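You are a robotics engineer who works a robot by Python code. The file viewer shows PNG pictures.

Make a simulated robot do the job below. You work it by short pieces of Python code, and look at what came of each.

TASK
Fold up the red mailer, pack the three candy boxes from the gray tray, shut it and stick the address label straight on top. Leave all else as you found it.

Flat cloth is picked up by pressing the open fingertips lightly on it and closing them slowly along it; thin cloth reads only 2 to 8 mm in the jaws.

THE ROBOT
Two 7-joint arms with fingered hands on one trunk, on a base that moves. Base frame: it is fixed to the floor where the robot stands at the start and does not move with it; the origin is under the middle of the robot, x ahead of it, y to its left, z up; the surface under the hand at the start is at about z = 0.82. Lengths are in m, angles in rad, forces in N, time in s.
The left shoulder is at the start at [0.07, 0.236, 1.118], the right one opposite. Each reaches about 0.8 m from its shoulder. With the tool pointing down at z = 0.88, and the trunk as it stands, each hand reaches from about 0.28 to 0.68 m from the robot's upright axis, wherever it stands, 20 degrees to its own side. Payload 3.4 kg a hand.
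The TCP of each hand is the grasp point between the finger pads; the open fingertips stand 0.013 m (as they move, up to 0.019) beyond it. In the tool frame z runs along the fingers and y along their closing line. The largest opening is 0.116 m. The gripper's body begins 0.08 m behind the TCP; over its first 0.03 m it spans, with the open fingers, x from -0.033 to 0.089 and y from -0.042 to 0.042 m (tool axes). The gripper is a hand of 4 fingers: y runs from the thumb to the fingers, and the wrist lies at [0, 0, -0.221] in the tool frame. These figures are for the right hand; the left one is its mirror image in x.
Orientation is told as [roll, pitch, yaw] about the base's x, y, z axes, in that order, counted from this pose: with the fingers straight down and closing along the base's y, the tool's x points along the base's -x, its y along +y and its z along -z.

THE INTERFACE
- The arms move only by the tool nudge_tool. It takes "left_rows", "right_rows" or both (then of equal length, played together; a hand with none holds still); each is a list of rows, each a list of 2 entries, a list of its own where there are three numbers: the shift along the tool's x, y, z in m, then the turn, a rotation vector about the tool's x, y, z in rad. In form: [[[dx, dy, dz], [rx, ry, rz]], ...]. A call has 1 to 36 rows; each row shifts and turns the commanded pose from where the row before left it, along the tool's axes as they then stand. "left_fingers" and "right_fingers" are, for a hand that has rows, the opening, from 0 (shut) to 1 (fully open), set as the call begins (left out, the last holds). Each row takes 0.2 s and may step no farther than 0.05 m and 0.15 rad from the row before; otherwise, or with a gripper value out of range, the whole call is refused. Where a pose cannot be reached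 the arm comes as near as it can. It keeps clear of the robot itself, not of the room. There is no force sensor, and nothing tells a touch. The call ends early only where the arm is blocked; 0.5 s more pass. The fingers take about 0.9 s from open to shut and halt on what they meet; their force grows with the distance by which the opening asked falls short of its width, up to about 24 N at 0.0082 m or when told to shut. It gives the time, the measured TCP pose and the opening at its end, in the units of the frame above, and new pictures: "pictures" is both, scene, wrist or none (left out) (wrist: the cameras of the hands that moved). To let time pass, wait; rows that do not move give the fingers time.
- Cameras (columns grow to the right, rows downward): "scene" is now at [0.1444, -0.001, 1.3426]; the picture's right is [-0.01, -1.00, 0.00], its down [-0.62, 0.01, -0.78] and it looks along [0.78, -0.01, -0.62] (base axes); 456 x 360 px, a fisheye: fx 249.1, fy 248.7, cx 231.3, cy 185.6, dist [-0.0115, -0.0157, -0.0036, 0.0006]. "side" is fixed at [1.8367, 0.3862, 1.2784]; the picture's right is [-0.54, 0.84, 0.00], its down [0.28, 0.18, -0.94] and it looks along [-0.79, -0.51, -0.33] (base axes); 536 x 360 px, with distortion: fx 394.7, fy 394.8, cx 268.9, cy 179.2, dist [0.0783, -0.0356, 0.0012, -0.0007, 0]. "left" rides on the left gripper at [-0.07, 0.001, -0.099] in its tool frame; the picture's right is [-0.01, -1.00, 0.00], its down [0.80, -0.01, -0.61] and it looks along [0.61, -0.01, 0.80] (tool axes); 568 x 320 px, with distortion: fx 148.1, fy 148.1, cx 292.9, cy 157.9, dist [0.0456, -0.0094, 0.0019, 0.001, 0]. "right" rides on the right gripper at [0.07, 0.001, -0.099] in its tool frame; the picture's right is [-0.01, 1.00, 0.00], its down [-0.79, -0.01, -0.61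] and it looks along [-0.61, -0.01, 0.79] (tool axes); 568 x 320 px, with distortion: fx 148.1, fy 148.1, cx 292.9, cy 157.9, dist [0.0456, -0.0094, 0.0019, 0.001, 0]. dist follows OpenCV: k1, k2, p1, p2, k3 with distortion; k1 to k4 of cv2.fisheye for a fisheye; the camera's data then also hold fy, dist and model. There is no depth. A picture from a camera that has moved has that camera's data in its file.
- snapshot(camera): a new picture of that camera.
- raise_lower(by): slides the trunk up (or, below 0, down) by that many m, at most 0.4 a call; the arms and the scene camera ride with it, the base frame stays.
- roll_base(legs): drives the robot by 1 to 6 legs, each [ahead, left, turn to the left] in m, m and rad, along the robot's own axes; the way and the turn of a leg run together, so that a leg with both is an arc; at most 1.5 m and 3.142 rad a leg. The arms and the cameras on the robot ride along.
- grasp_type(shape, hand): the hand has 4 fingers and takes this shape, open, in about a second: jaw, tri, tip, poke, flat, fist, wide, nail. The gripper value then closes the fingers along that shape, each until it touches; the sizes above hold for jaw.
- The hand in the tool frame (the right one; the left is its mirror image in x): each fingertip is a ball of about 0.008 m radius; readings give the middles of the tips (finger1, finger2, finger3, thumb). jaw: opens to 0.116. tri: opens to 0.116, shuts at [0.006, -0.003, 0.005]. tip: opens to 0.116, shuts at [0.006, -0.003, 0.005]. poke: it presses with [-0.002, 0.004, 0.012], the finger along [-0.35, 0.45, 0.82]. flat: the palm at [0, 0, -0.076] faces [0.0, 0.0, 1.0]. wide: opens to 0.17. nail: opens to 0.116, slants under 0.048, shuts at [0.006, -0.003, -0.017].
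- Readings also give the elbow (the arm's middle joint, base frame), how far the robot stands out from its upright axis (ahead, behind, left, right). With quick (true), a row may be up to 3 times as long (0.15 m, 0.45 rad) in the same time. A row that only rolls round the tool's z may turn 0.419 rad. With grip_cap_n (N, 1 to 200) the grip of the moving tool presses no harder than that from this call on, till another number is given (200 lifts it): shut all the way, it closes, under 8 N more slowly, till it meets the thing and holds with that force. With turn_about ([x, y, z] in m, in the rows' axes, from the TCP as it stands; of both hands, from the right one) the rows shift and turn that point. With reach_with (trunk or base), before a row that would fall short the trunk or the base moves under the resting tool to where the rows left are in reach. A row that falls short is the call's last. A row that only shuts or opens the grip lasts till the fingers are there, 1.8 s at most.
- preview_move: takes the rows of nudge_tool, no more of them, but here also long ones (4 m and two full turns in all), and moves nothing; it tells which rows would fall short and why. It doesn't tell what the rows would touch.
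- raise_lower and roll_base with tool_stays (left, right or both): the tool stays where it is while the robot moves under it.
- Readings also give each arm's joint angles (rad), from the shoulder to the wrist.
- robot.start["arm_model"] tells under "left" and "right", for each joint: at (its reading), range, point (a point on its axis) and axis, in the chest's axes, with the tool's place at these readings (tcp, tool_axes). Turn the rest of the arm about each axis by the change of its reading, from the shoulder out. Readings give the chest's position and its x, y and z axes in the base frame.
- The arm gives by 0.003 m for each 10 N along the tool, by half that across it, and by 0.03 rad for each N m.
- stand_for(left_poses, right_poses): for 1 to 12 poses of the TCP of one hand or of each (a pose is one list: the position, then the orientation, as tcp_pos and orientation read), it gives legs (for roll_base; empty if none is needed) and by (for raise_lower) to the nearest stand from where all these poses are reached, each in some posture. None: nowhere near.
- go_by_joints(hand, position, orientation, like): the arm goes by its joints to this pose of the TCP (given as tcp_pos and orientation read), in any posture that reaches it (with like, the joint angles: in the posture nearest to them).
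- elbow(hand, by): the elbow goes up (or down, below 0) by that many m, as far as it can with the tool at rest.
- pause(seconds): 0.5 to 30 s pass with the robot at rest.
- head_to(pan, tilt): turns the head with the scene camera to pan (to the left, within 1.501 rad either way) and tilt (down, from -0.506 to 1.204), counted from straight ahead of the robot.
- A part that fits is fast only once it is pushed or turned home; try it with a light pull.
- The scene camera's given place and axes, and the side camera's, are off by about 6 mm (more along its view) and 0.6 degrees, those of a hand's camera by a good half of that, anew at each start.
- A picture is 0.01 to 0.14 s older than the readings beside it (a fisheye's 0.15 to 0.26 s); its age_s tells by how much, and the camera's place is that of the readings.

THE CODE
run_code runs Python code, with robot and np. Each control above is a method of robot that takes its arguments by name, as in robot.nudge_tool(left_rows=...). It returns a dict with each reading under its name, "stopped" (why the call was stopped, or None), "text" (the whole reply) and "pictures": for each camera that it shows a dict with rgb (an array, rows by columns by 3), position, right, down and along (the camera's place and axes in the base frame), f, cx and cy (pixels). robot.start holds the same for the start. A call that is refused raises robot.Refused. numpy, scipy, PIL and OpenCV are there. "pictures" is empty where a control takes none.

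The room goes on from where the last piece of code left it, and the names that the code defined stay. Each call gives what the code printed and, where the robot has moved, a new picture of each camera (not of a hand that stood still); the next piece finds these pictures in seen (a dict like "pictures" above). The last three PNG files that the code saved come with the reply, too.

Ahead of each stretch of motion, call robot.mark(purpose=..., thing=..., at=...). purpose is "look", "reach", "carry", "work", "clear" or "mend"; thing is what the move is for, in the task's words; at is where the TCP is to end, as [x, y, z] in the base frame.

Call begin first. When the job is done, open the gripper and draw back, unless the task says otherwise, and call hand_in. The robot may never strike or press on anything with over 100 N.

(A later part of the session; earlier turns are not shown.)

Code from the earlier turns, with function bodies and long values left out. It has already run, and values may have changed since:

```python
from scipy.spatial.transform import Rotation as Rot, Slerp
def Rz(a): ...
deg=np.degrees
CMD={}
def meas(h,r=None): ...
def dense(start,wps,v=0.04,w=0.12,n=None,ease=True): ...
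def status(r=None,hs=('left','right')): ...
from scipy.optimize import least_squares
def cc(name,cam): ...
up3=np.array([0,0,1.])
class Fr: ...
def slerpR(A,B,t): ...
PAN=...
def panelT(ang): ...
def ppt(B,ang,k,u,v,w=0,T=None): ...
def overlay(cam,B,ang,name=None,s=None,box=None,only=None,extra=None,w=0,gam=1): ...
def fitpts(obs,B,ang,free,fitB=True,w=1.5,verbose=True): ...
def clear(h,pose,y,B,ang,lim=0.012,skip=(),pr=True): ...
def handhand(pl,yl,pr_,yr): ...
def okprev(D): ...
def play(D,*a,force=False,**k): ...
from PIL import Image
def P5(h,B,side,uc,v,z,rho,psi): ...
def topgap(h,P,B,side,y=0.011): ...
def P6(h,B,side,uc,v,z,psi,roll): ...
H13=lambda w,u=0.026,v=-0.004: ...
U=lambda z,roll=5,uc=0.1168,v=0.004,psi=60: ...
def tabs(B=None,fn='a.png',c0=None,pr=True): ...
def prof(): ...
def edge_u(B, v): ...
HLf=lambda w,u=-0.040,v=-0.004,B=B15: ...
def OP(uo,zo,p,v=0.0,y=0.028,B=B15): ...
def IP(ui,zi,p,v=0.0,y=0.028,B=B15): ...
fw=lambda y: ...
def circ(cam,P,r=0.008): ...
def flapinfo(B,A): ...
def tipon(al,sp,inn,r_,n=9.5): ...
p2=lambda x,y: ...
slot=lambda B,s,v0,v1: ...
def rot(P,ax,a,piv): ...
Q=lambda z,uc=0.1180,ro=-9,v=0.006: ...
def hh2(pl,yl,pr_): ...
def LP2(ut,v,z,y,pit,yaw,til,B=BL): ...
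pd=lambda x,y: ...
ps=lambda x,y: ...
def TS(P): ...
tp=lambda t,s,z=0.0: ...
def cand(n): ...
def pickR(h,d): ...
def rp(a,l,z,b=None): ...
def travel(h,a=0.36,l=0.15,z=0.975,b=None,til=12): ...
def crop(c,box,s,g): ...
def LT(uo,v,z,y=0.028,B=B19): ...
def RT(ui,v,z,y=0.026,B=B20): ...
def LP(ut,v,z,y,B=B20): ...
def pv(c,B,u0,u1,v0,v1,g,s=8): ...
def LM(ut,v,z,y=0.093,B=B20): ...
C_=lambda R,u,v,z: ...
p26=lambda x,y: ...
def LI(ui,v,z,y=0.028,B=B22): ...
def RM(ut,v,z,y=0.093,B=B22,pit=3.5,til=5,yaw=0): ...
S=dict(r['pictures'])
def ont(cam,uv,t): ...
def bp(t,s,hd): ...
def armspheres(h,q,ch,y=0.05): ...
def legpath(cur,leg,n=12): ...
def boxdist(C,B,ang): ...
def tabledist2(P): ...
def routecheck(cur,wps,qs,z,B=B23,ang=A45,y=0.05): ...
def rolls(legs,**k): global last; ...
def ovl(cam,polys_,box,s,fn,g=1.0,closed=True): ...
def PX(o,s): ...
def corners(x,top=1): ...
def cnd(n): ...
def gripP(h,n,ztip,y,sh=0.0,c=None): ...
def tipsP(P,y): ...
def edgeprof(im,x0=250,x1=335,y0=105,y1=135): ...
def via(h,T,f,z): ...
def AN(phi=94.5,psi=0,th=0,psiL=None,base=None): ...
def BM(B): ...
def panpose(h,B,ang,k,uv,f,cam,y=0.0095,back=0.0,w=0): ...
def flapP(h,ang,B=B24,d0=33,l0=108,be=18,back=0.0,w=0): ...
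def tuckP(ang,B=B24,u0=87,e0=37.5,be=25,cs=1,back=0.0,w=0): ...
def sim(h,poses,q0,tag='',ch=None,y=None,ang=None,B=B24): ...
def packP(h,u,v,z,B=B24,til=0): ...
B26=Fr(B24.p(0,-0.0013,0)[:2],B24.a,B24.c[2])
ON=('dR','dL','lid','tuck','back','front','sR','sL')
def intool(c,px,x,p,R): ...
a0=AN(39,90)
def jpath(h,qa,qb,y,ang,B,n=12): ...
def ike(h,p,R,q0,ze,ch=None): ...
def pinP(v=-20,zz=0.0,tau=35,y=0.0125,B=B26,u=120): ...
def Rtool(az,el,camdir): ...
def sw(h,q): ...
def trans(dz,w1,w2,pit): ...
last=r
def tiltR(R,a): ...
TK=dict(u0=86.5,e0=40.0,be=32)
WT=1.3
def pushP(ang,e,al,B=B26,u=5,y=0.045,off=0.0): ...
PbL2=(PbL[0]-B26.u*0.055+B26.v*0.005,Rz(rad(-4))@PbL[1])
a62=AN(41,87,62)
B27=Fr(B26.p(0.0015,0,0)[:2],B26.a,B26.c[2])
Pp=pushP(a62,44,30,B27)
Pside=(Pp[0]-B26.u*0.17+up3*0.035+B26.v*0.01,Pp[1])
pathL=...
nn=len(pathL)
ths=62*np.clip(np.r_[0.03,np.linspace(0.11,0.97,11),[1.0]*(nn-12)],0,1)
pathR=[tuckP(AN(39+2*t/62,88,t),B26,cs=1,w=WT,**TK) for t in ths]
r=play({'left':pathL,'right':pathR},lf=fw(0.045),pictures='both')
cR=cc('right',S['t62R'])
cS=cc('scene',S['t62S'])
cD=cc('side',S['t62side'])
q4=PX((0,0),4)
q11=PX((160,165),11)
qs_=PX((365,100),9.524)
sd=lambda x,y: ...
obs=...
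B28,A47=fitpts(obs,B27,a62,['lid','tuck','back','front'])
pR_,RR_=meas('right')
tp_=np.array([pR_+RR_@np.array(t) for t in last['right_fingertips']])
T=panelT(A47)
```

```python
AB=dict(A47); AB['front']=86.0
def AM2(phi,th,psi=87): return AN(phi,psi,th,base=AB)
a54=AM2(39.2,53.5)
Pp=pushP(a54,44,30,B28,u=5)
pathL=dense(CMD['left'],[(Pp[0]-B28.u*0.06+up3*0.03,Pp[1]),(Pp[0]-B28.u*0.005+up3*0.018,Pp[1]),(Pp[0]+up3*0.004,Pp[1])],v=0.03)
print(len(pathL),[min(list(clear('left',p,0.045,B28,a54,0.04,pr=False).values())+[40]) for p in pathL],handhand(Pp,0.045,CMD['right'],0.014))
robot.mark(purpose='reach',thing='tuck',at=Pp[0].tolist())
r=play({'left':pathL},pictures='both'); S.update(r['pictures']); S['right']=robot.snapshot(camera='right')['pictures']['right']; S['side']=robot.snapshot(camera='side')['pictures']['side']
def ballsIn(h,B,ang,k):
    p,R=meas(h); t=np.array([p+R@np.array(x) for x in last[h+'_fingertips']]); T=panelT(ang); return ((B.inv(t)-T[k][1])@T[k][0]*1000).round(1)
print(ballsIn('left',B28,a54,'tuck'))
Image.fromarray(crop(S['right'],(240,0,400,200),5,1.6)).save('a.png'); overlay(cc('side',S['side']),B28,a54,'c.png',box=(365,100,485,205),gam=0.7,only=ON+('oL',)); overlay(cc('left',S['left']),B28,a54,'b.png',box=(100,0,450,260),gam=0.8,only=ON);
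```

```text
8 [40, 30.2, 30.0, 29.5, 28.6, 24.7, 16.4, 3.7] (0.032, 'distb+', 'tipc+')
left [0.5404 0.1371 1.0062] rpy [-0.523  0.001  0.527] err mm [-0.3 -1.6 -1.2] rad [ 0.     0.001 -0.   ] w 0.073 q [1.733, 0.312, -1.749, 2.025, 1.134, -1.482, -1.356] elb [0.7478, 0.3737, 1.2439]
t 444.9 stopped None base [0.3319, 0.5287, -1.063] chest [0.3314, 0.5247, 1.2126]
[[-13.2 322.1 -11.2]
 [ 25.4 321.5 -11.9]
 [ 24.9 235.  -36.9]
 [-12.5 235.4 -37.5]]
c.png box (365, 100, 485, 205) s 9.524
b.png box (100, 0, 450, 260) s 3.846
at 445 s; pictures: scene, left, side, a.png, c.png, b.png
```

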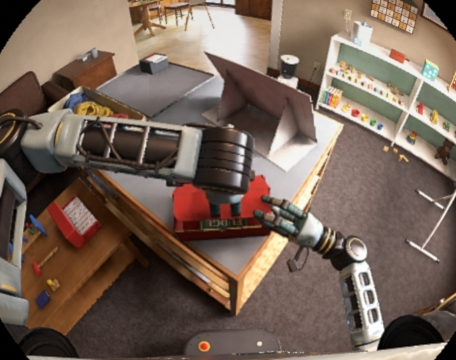

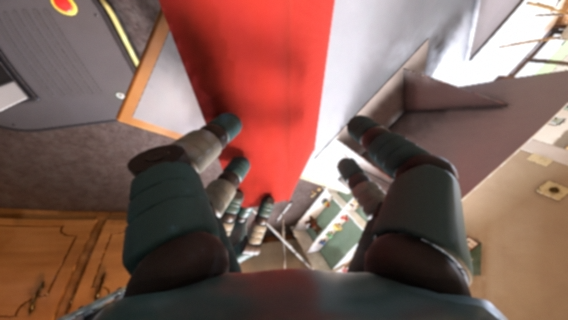

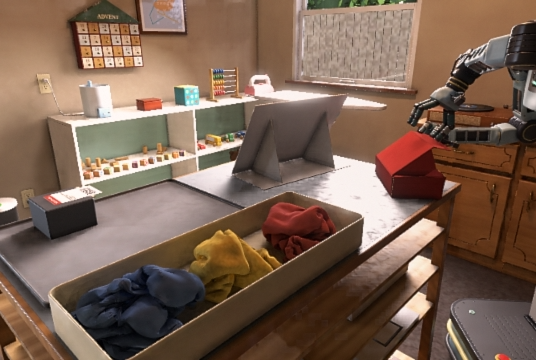

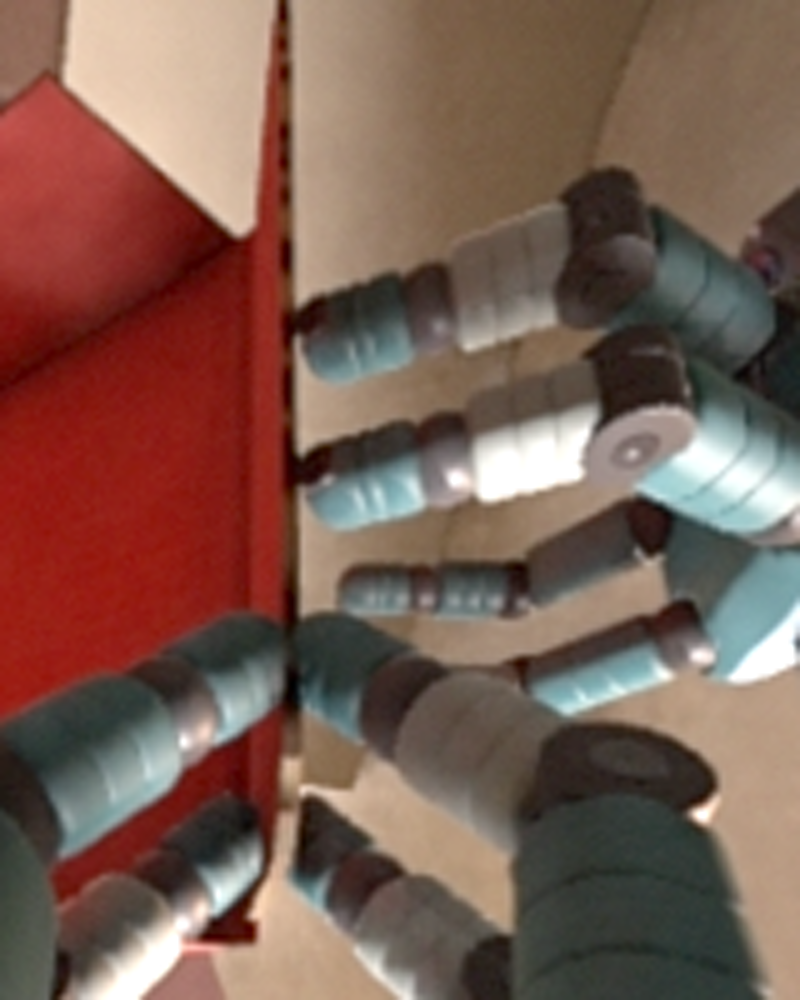

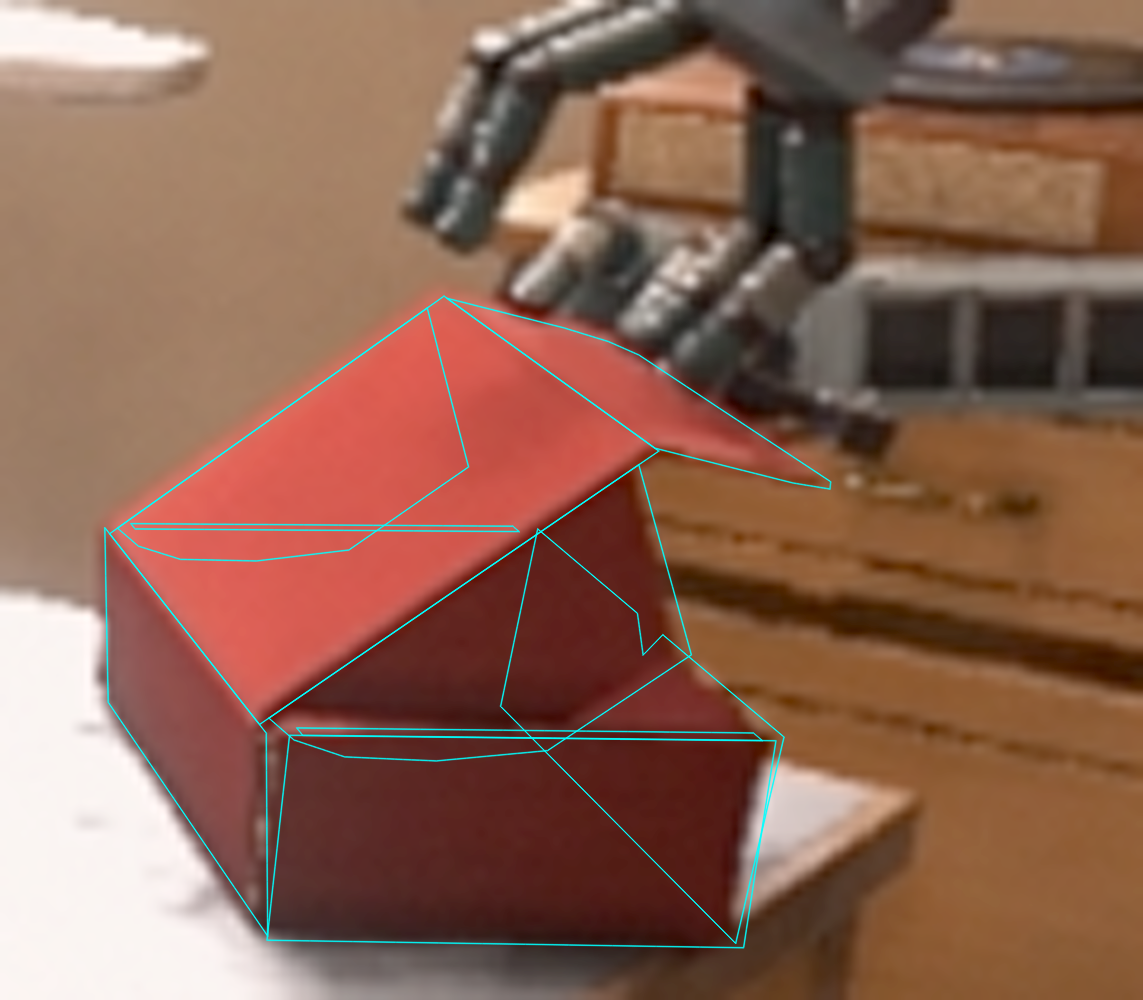

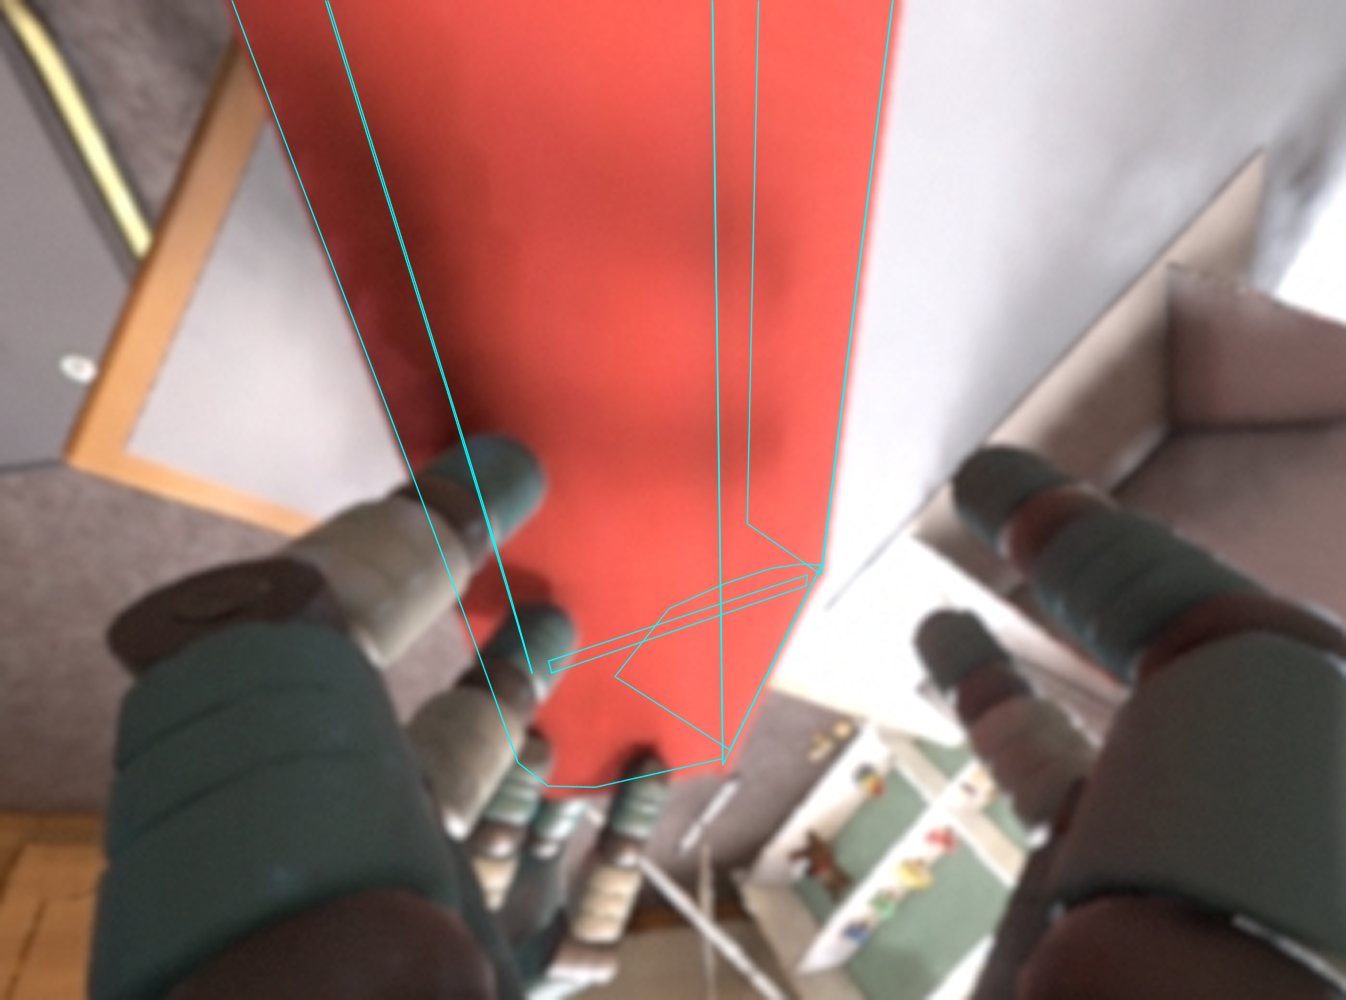

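```python
nrm=BM(B28)@panelT(a54)['tuck'][0][:,2]
PL1=(CMD['left'][0]+nrm*0.003,CMD['left'][1])
robot.mark(purpose='work',thing='tuck',at=PL1[0].tolist())
r=play({'left':[PL1]},quiet=True)
Rr=tuckP(AM2(39.2,55),B28,cs=1,w=0.5,u0=81,e0=39.5,be=31); P0=CMD['right']
print((Rr[0]-P0[0]).round(4),Rot.from_matrix(P0[1].T@Rr[1]).as_rotvec().round(3))
Rr=(P0[0],Rr[1])
Rb=(Rr[0]-Rr[1][:,2]*0.045,Rr[1]); Ph=pinP(v=-22,zz=10,y=0.014,B=B28,u=123)
Pm=(B28.p(0.155,-0.055,0.11),slerpR(Rb[1],Ph[1],0.55))
DR=[Rr]+dense(Rr,[Rb,Pm,Ph],v=0.025,w=0.13)
qq=sim('right',DR,np.array(last['right_joint angles']),'pin',B=B28)
for p in DR: clear('right',p,0.014,B28,a54,0.008)
print(okprev({'right':DR}))
```

```text
[ 0.0009 -0.0001  0.0009] [0.041 0.04  0.081]
pin right q [ 0.33  0.6  -0.32  1.61  1.59 -1.45 -1.28] maxstep 0.16 worst 0.0000 elb [ 0.38 -0.32  0.18] wr [ 0.31 -0.02  0.2 ] card 0.163
   right tuck: tipc+ 2, tipb+ 3, distc+ 6, tipb- 6 | dR: distb- 5
   right tuck: tipc+ 3, tipb+ 3, tipb- 6, tipc- 7
   right 
   right 
   right 
   right 
   right 
   right 
   right 
   right 
   right dR: tipc+ 3, tipb+ 4, distc+ 5, distb+ 6
True
at 446 s; pictures: scene, side
```

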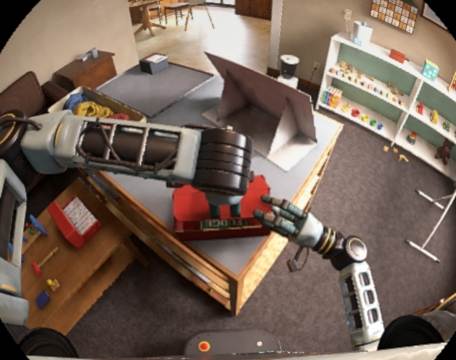

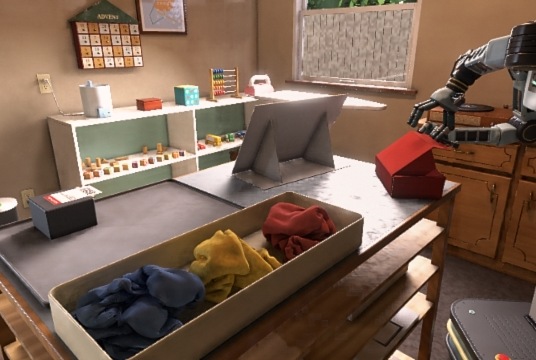

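```python
robot.mark(purpose='reach',thing='mailer right wall',at=pinP(v=-22,y=0.014,B=B28)[0].tolist())
r=play({'right':[Rr,Rr]},rf=fw(0.014),pictures='both'); S.update(r['pictures']); print(r['right_fingertips']); status(r,('left',))
S['side']=robot.snapshot(camera='side')['pictures']['side']
Image.fromarray(crop(S['right'],(160,0,400,220),4.5,1.6)).save('a.png'); overlay(cc('side',S['side']),B28,a54,'c.png',box=(365,100,485,205),gam=0.7,only=ON+('oL',));
```

```text
right [0.4561 0.1254 0.9657] rpy [ 1.716 -0.238 -1.601] err mm [-0.2 -0.6 -0.2] rad [-0.002 -0.     0.001] w 0.0132 q [-0.37, 0.201, 0.014, 1.979, 1.911, -1.002, -1.864] elb [0.0765, 0.3836, 0.9509]
t 446.5 stopped None base [0.3319, 0.5287, -1.063] chest [0.3301, 0.5249, 1.2128]
[[0.0194, 0.0166, 0.0048], [-0.0188, 0.0139, 0.0043], [-0.0189, -0.0151, 0.0048], [0.0186, -0.014, 0.0049]]
left [0.54   0.1392 1.0039] rpy [-0.519  0.001  0.53 ] err mm [-1.   1.1 -0.6] rad [0.003 0.003 0.003] w 0.0729 q [1.728, 0.312, -1.752, 2.021, 1.133, -1.478, -1.358] elb [0.7512, 0.3716, 1.245]
t 446.5 stopped None base [0.3319, 0.5287, -1.063] chest [0.3301, 0.5249, 1.2128]
c.png box (365, 100, 485, 205) s 9.524
at 447 s; pictures: scene, right, side, a.png, c.png
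```

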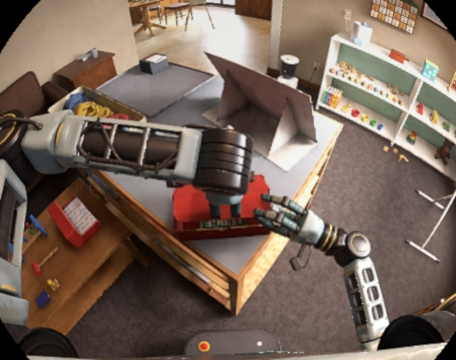

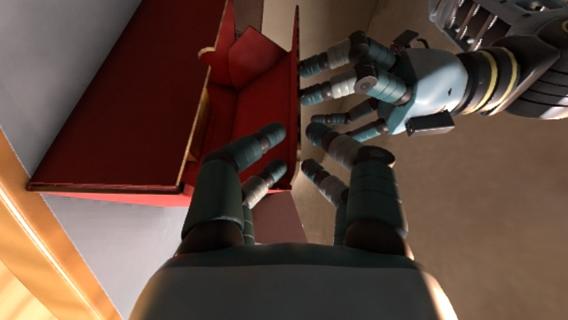

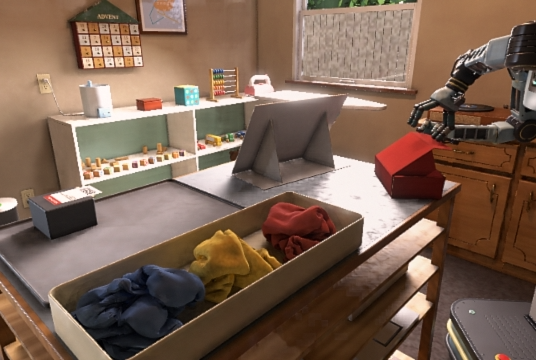

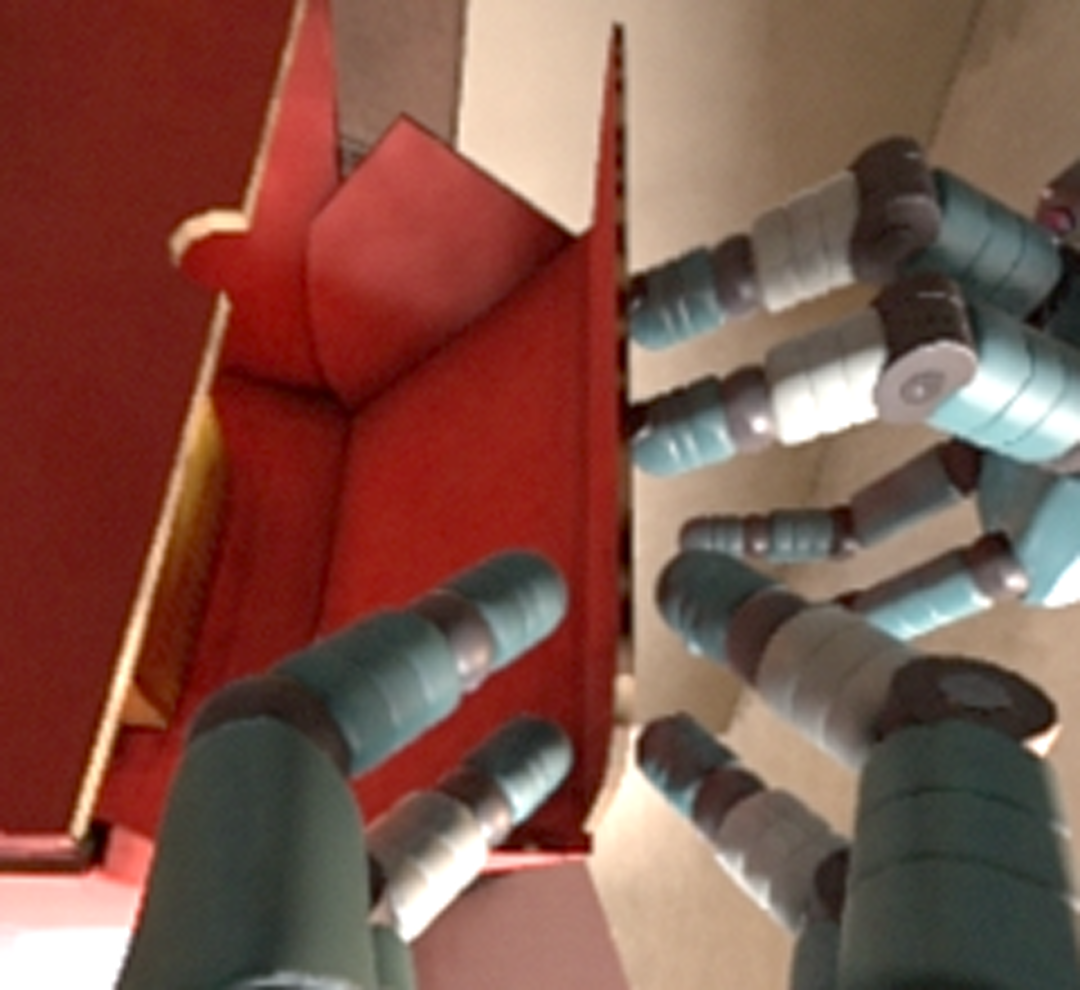

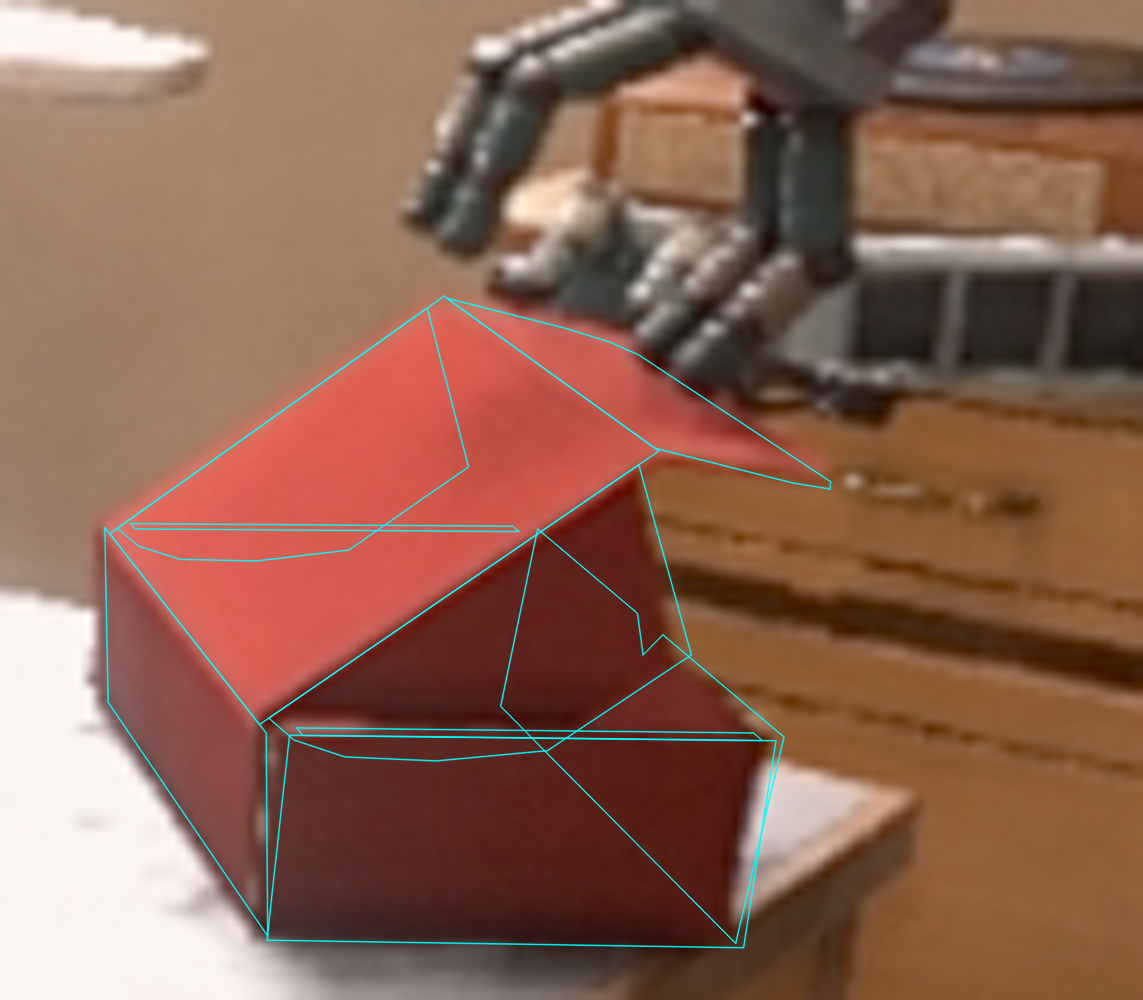

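```python
B29=Fr(B28.p(0,0.002,0)[:2],B28.a,B28.c[2]); a48=AM2(38.3,48)
Rb=(Rr[0]-Rr[1][:,2]*0.045+Rr[1][:,1]*0.003,Rr[1]); Ph=pinP(v=-22,zz=9,y=0.014,B=B29,u=123)
DR=dense(Rr,[Rb,Pm,Ph],v=0.028,w=0.135)
r=play({'right':DR},pictures='both'); S.update(r['pictures']); print(r['right_fingertips'])
S['side']=robot.snapshot(camera='side')['pictures']['side']; S['left']=robot.snapshot(camera='left')['pictures']['left']
overlay(cc('right',S['right']),B29,a48,'a.png',box=(150,0,450,230),gam=0.7,only=ON+('oR',)); overlay(cc('side',S['side']),B29,a48,'c.png',box=(365,100,485,205),gam=0.7,only=ON+('oL',));overlay(cc('scene',S['scene']),B29,a48,'b.png',box=(160,150,350,260),gam=0.7,only=ON);
```

```text
right [0.4389 0.0587 0.8997] rpy [ 0.962 -0.005 -1.044] err mm [-0.   0.6  0.5] rad [-0.003 -0.004 -0.   ] w 0.0124 q [0.323, 0.621, -0.346, 1.614, 1.6, -1.421, -1.288] elb [0.0709, 0.1909, 0.9982]
t 449.8 stopped None base [0.3319, 0.5287, -1.063] chest [0.3313, 0.524, 1.2129]
[[0.0194, 0.0136, 0.0053], [-0.0188, 0.0139, 0.0043], [-0.0192, -0.0144, 0.0054], [0.0193, -0.0144, 0.005]]
a.png box (150, 0, 450, 230) s 4.348
c.png box (365, 100, 485, 205) s 9.524
b.png box (160, 150, 350, 260) s 7.895
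at 450 s; pictures: scene, right, side, a.png, c.png, b.png
```

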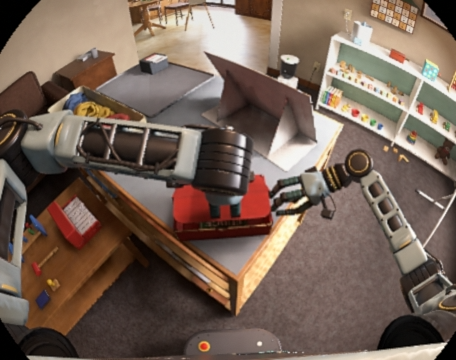

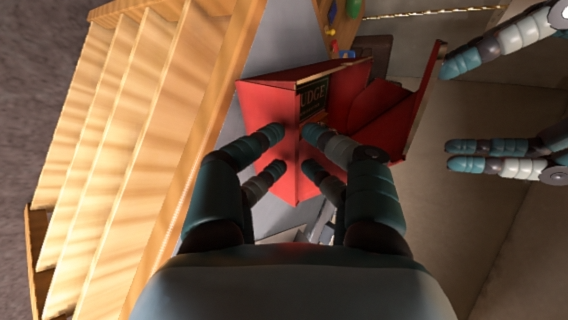

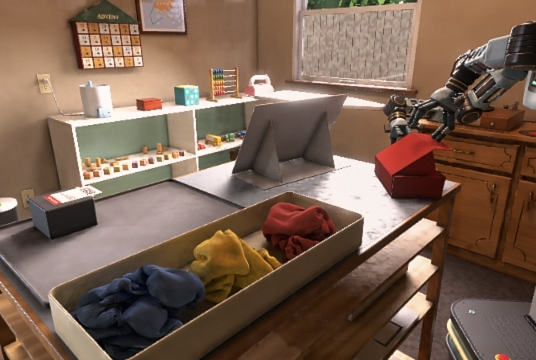

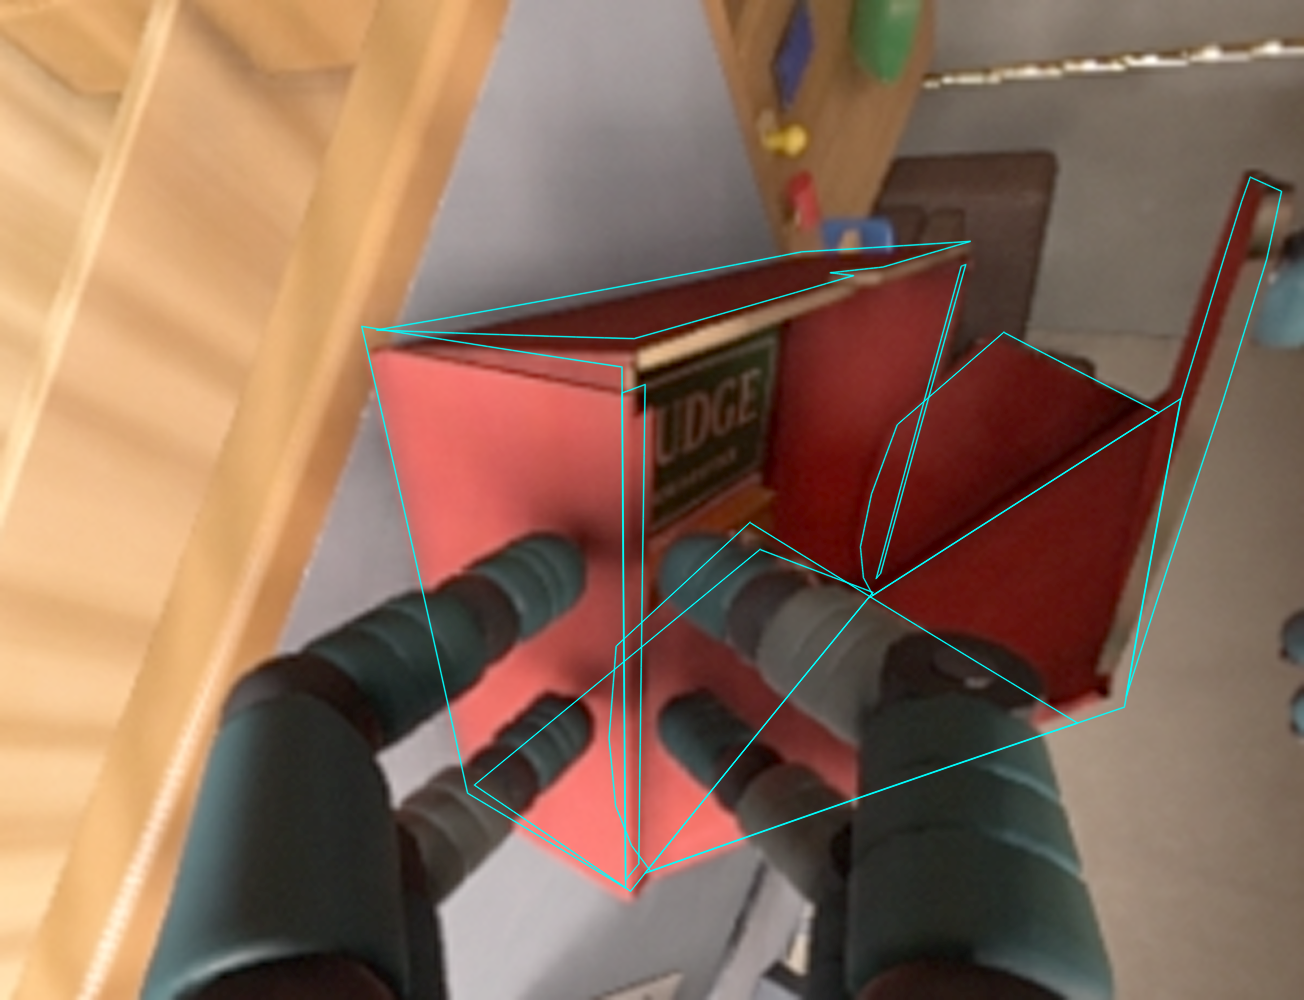

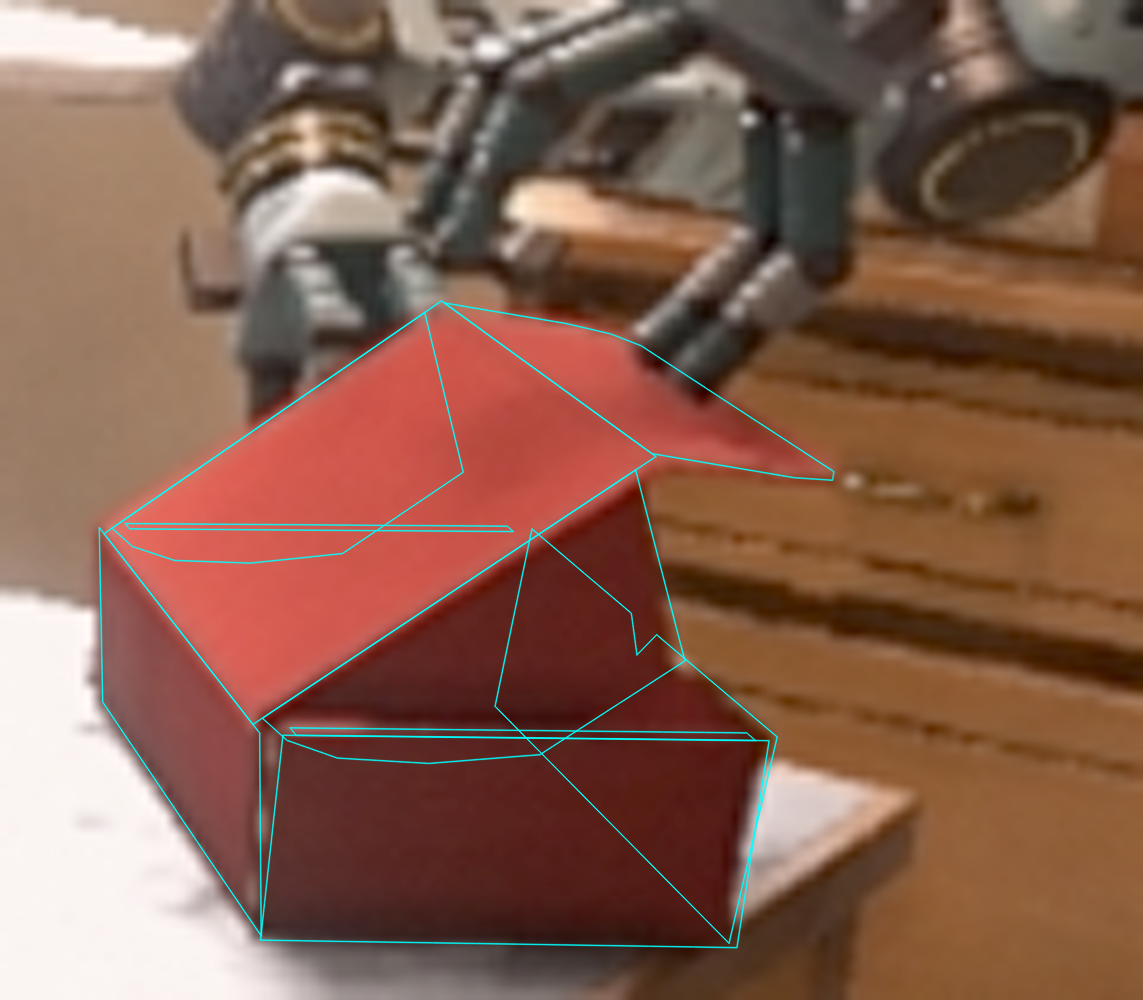

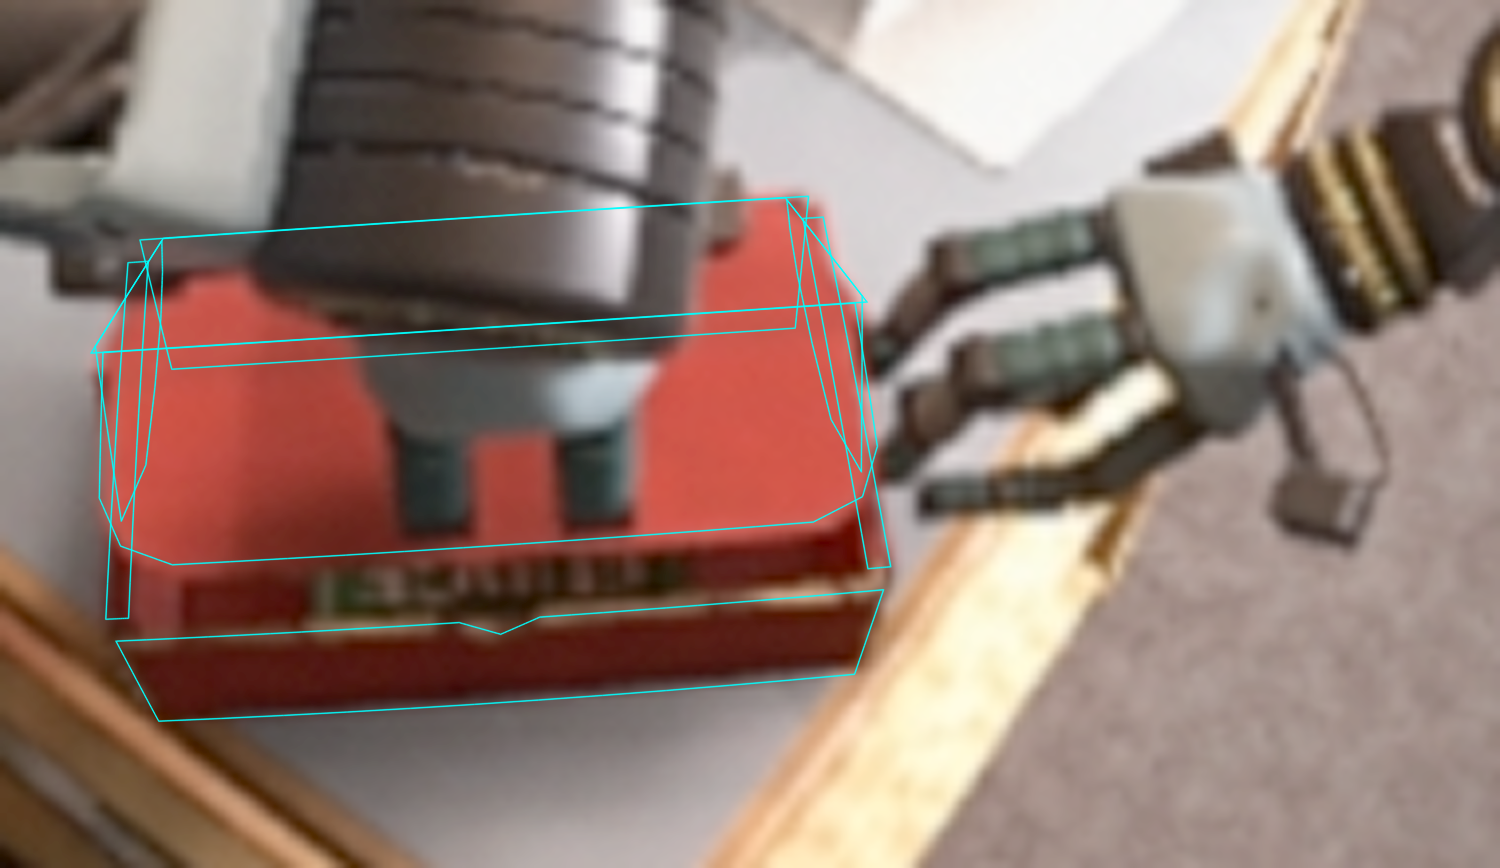

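```python
cR=cc('right',S['right']); cS=cc('scene',S['scene']); cD=cc('side',S['side']); qa=PX((150,0),4.348); qb=PX((160,150),7.895)
print(PAN['oR'][3])
obs=[(cR,'front',(115.6,-140,0),qa(637,356)),(cR,'front',(-115.6,-140,0),qa(970,250)),(cR,'oR',(118,-71,-1.5),qa(373,349)),(cR,'oR',(188.5,-71,-1.5),qa(622,391)),(cR,'oR',(188.5,71,-1.5),qa(630,897)),
 (cR,'lid',(107.4,279.8,0),qa(1110,694)),(cR,'dL',(-171,252,1.5),qa(980,341)),(cR,'tuck',(-92,341,0),qa(1250,175)),
 (cS,'back',(115.6,139.6,-1.5),qb(812,192)),(cS,'tuck',(-84,343,0),qb(180,577)),(cS,'tuck',(84,343,0),qb(812,532)),
 (cD,'lid',(-107.4,279.8,0),sd(655,463)),(cD,'tuck',(-97,338,0),sd(832,468)),(cD,'back',(115.6,139.6,-1.5),sd(98,525)),(cD,'lid',(107.4,279.8,-1.5),sd(448,303))]
B30,A48=fitpts(obs,B29,a48,['lid','tuck','back','front']); print(B29.inv(B30.c).round(4),deg(B30.a-B29.a),'phi',180-A48['back']-A48['lid'])
print(ballsIn('left',B30,A48,'tuck')); p,R=meas('right'); print((B30.inv(np.array([p+R@np.array(x) for x in last['right_fingertips']]))*1000).round(1))
overlay(cR,B30,A48,'a.png',box=(220,20,460,220),gam=0.6,only=ON+('oR',));
```

```text
[(119.1, -72.5), (187.5, -72.5), (187.5, 72.5), (119.1, 72.5)]
c [0.5676 0.1038 0.8235] a -150.04 {'lid': np.float64(57.7), 'tuck': np.float64(43.6), 'back': np.float64(85.6), 'front': np.float64(85.9)} res [[0.0, -0.3], [-0.6, 0.5], [-2.6, -0.3], [0.7, 0.9], [-0.9, -0.7], [-0.7, -1.0], [1.1, -2.5], [-0.1, 1.2], [-0.8, -0.2], [-1.6, -1.2], [-0.3, -0.6], [-0.2, -0.2], [0.3, 0.8], [-1.0, -0.3], [-0.9, -0.3]]
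[-0.0008  0.0032  0.    ] -0.23987166298454624 phi 36.74432940852853
[[-12.6 325.7  -7.7]
 [ 25.8 325.2  -9.4]
 [ 24.8 241.  -44.3]
 [-12.6 241.7 -45.1]]
[[122.  -44.7  84.2]
 [122.5  -6.5  85.2]
 [137.8  -5.9  61.4]
 [138.3 -44.4  61.4]]
a.png box (220, 20, 460, 220) s 5.0
at 450 s; pictures: a.png
```

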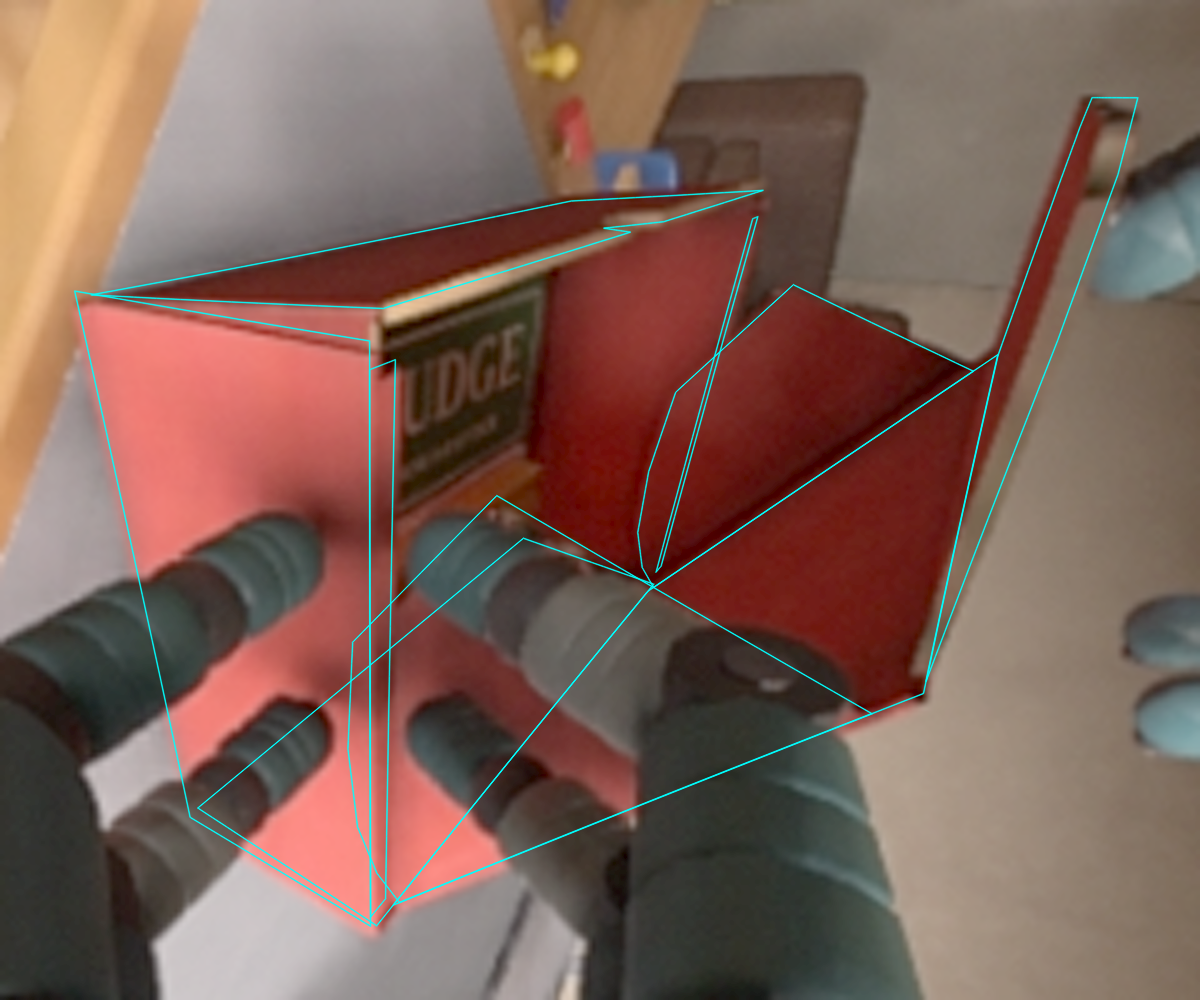

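```python
AB=dict(A48); AB['front']=85.7; AB['back']=85.5
Ppin=(CMD['right'][0]-B30.u*0.0023-up3*0.0135,CMD['right'][1])
robot.mark(purpose='work',thing='mailer right wall',at=Ppin[0].tolist())
r=play({'right':dense(CMD['right'],[(CMD['right'][0]-B30.u*0.0023-up3*0.006,CMD['right'][1]),Ppin],n=3)}); print(r['right_fingertips'])
p,R=meas('right'); print((B30.inv(np.array([p+R@np.array(x) for x in last['right_fingertips']]))*1000).round(1))
# where the left balls are, in the model
from scipy.optimize import fsolve
pL,RL_=meas('left'); ball=np.mean([pL+RL_@np.array(x) for x in last['left_fingertips'][:2]],0)
for e_ in (45,):
    s=least_squares(lambda x:(ppt(B30,AM2(x[0],x[1]),'tuck',x[2],279.8+e_,-9.0)-ball)*1000,[37,45,5]); print(e_,s.x.round(1))
ph0,th0,u0=s.x
offL=CMD['left'][0]-pushP(AM2(ph0,th0),45,30,B30,u=u0)[0]; print(offL.round(4))
ss=np.r_[0.1,0.25,0.4,0.53,0.65,0.76,0.86,0.95,1.0]
def LP(phi,th,e,al): P=pushP(AM2(phi,th),e,al,B30,u=u0); return (P[0]+offL,Rz(B28.a-B30.a)@P[1])
DL=[LP(ph0+(32-ph0)*s,th0+(105-th0)*s,45-9*s,30-2*s) for s in ss]
print([(B30.inv(p[0])*1000).round(1).tolist() for p in [CMD['left']]+DL])
robot.mark(purpose='work',thing='tuck',at=DL[-1][0].tolist())
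r=play({'left':DL},pictures='both'); S.update(r['pictures']); print(r['left_fingertips'])
S['side']=robot.snapshot(camera='side')['pictures']['side']; S['right']=robot.snapshot(camera='right')['pictures']['right']
a105=AM2(32,105)
overlay(cc('right',S['right']),B30,a105,'a.png',box=(220,20,460,220),gam=0.6,only=ON+('oR',)); overlay(cc('side',S['side']),B30,a105,'c.png',box=(365,100,485,205),gam=0.7,only=ON+('oL',));overlay(cc('left',S['left']),B30,a105,'b.png',box=(100,0,450,260),gam=0.8,only=ON);
```

```text
right [0.4408 0.059  0.8871] rpy [ 0.964 -0.005 -1.046] err mm [-0.1 -0.2  1.4] rad [-0.002 -0.006 -0.002] w 0.0128 q [0.314, 0.607, -0.354, 1.585, 1.593, -1.407, -1.321] elb [0.0765, 0.1925, 0.9976]
t 450.9 stopped None base [0.3319, 0.5287, -1.063] chest [0.3309, 0.5245, 1.213]
[[0.0191, 0.0149, 0.0053], [-0.0201, 0.0154, 0.0046], [-0.0192, -0.0144, 0.0054], [0.0193, -0.0144, 0.005]]
[[119.5 -43.7  72.7]
 [119.7  -4.5  73.7]
 [136.   -5.2  48.8]
 [136.4 -43.7  48.8]]
45 [36.4 42.2  6.1]
[ 0.0013 -0.002  -0.0001]
[[6.0, -43.0, 181.0], [6.0, -42.8, 174.8], [6.0, -41.6, 166.0], [6.0, -39.2, 157.8], [6.0, -36.3, 151.4], [6.0, -33.1, 146.1], [6.0, -29.8, 141.8], [6.0, -26.6, 138.4], [6.0, -23.5, 135.8], [6.0, -21.8, 134.5]]
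left [0.5508 0.1197 0.9583] rpy [-0.486 -0.004  0.527] err mm [-0.8  0.   0.3] rad [ 0.004 -0.002 -0.   ] w 0.0721 q [1.669, 0.29, -1.834, 1.911, 1.084, -1.377, -1.4] elb [0.746, 0.3684, 1.2274]
t 453.4 stopped None base [0.3319, 0.5287, -1.063] chest [0.3303, 0.5253, 1.2128]
[[-0.0199, 0.0451, 0.005], [0.0193, 0.0442, 0.0044], [0.0189, -0.0455, 0.0043], [-0.0185, -0.0453, 0.0035]]
a.png box (220, 20, 460, 220) s 5.0
c.png box (365, 100, 485, 205) s 9.524
b.png box (100, 0, 450, 260) s 3.846
at 453 s; pictures: scene, right, left, side, a.png, c.png, b.png
```

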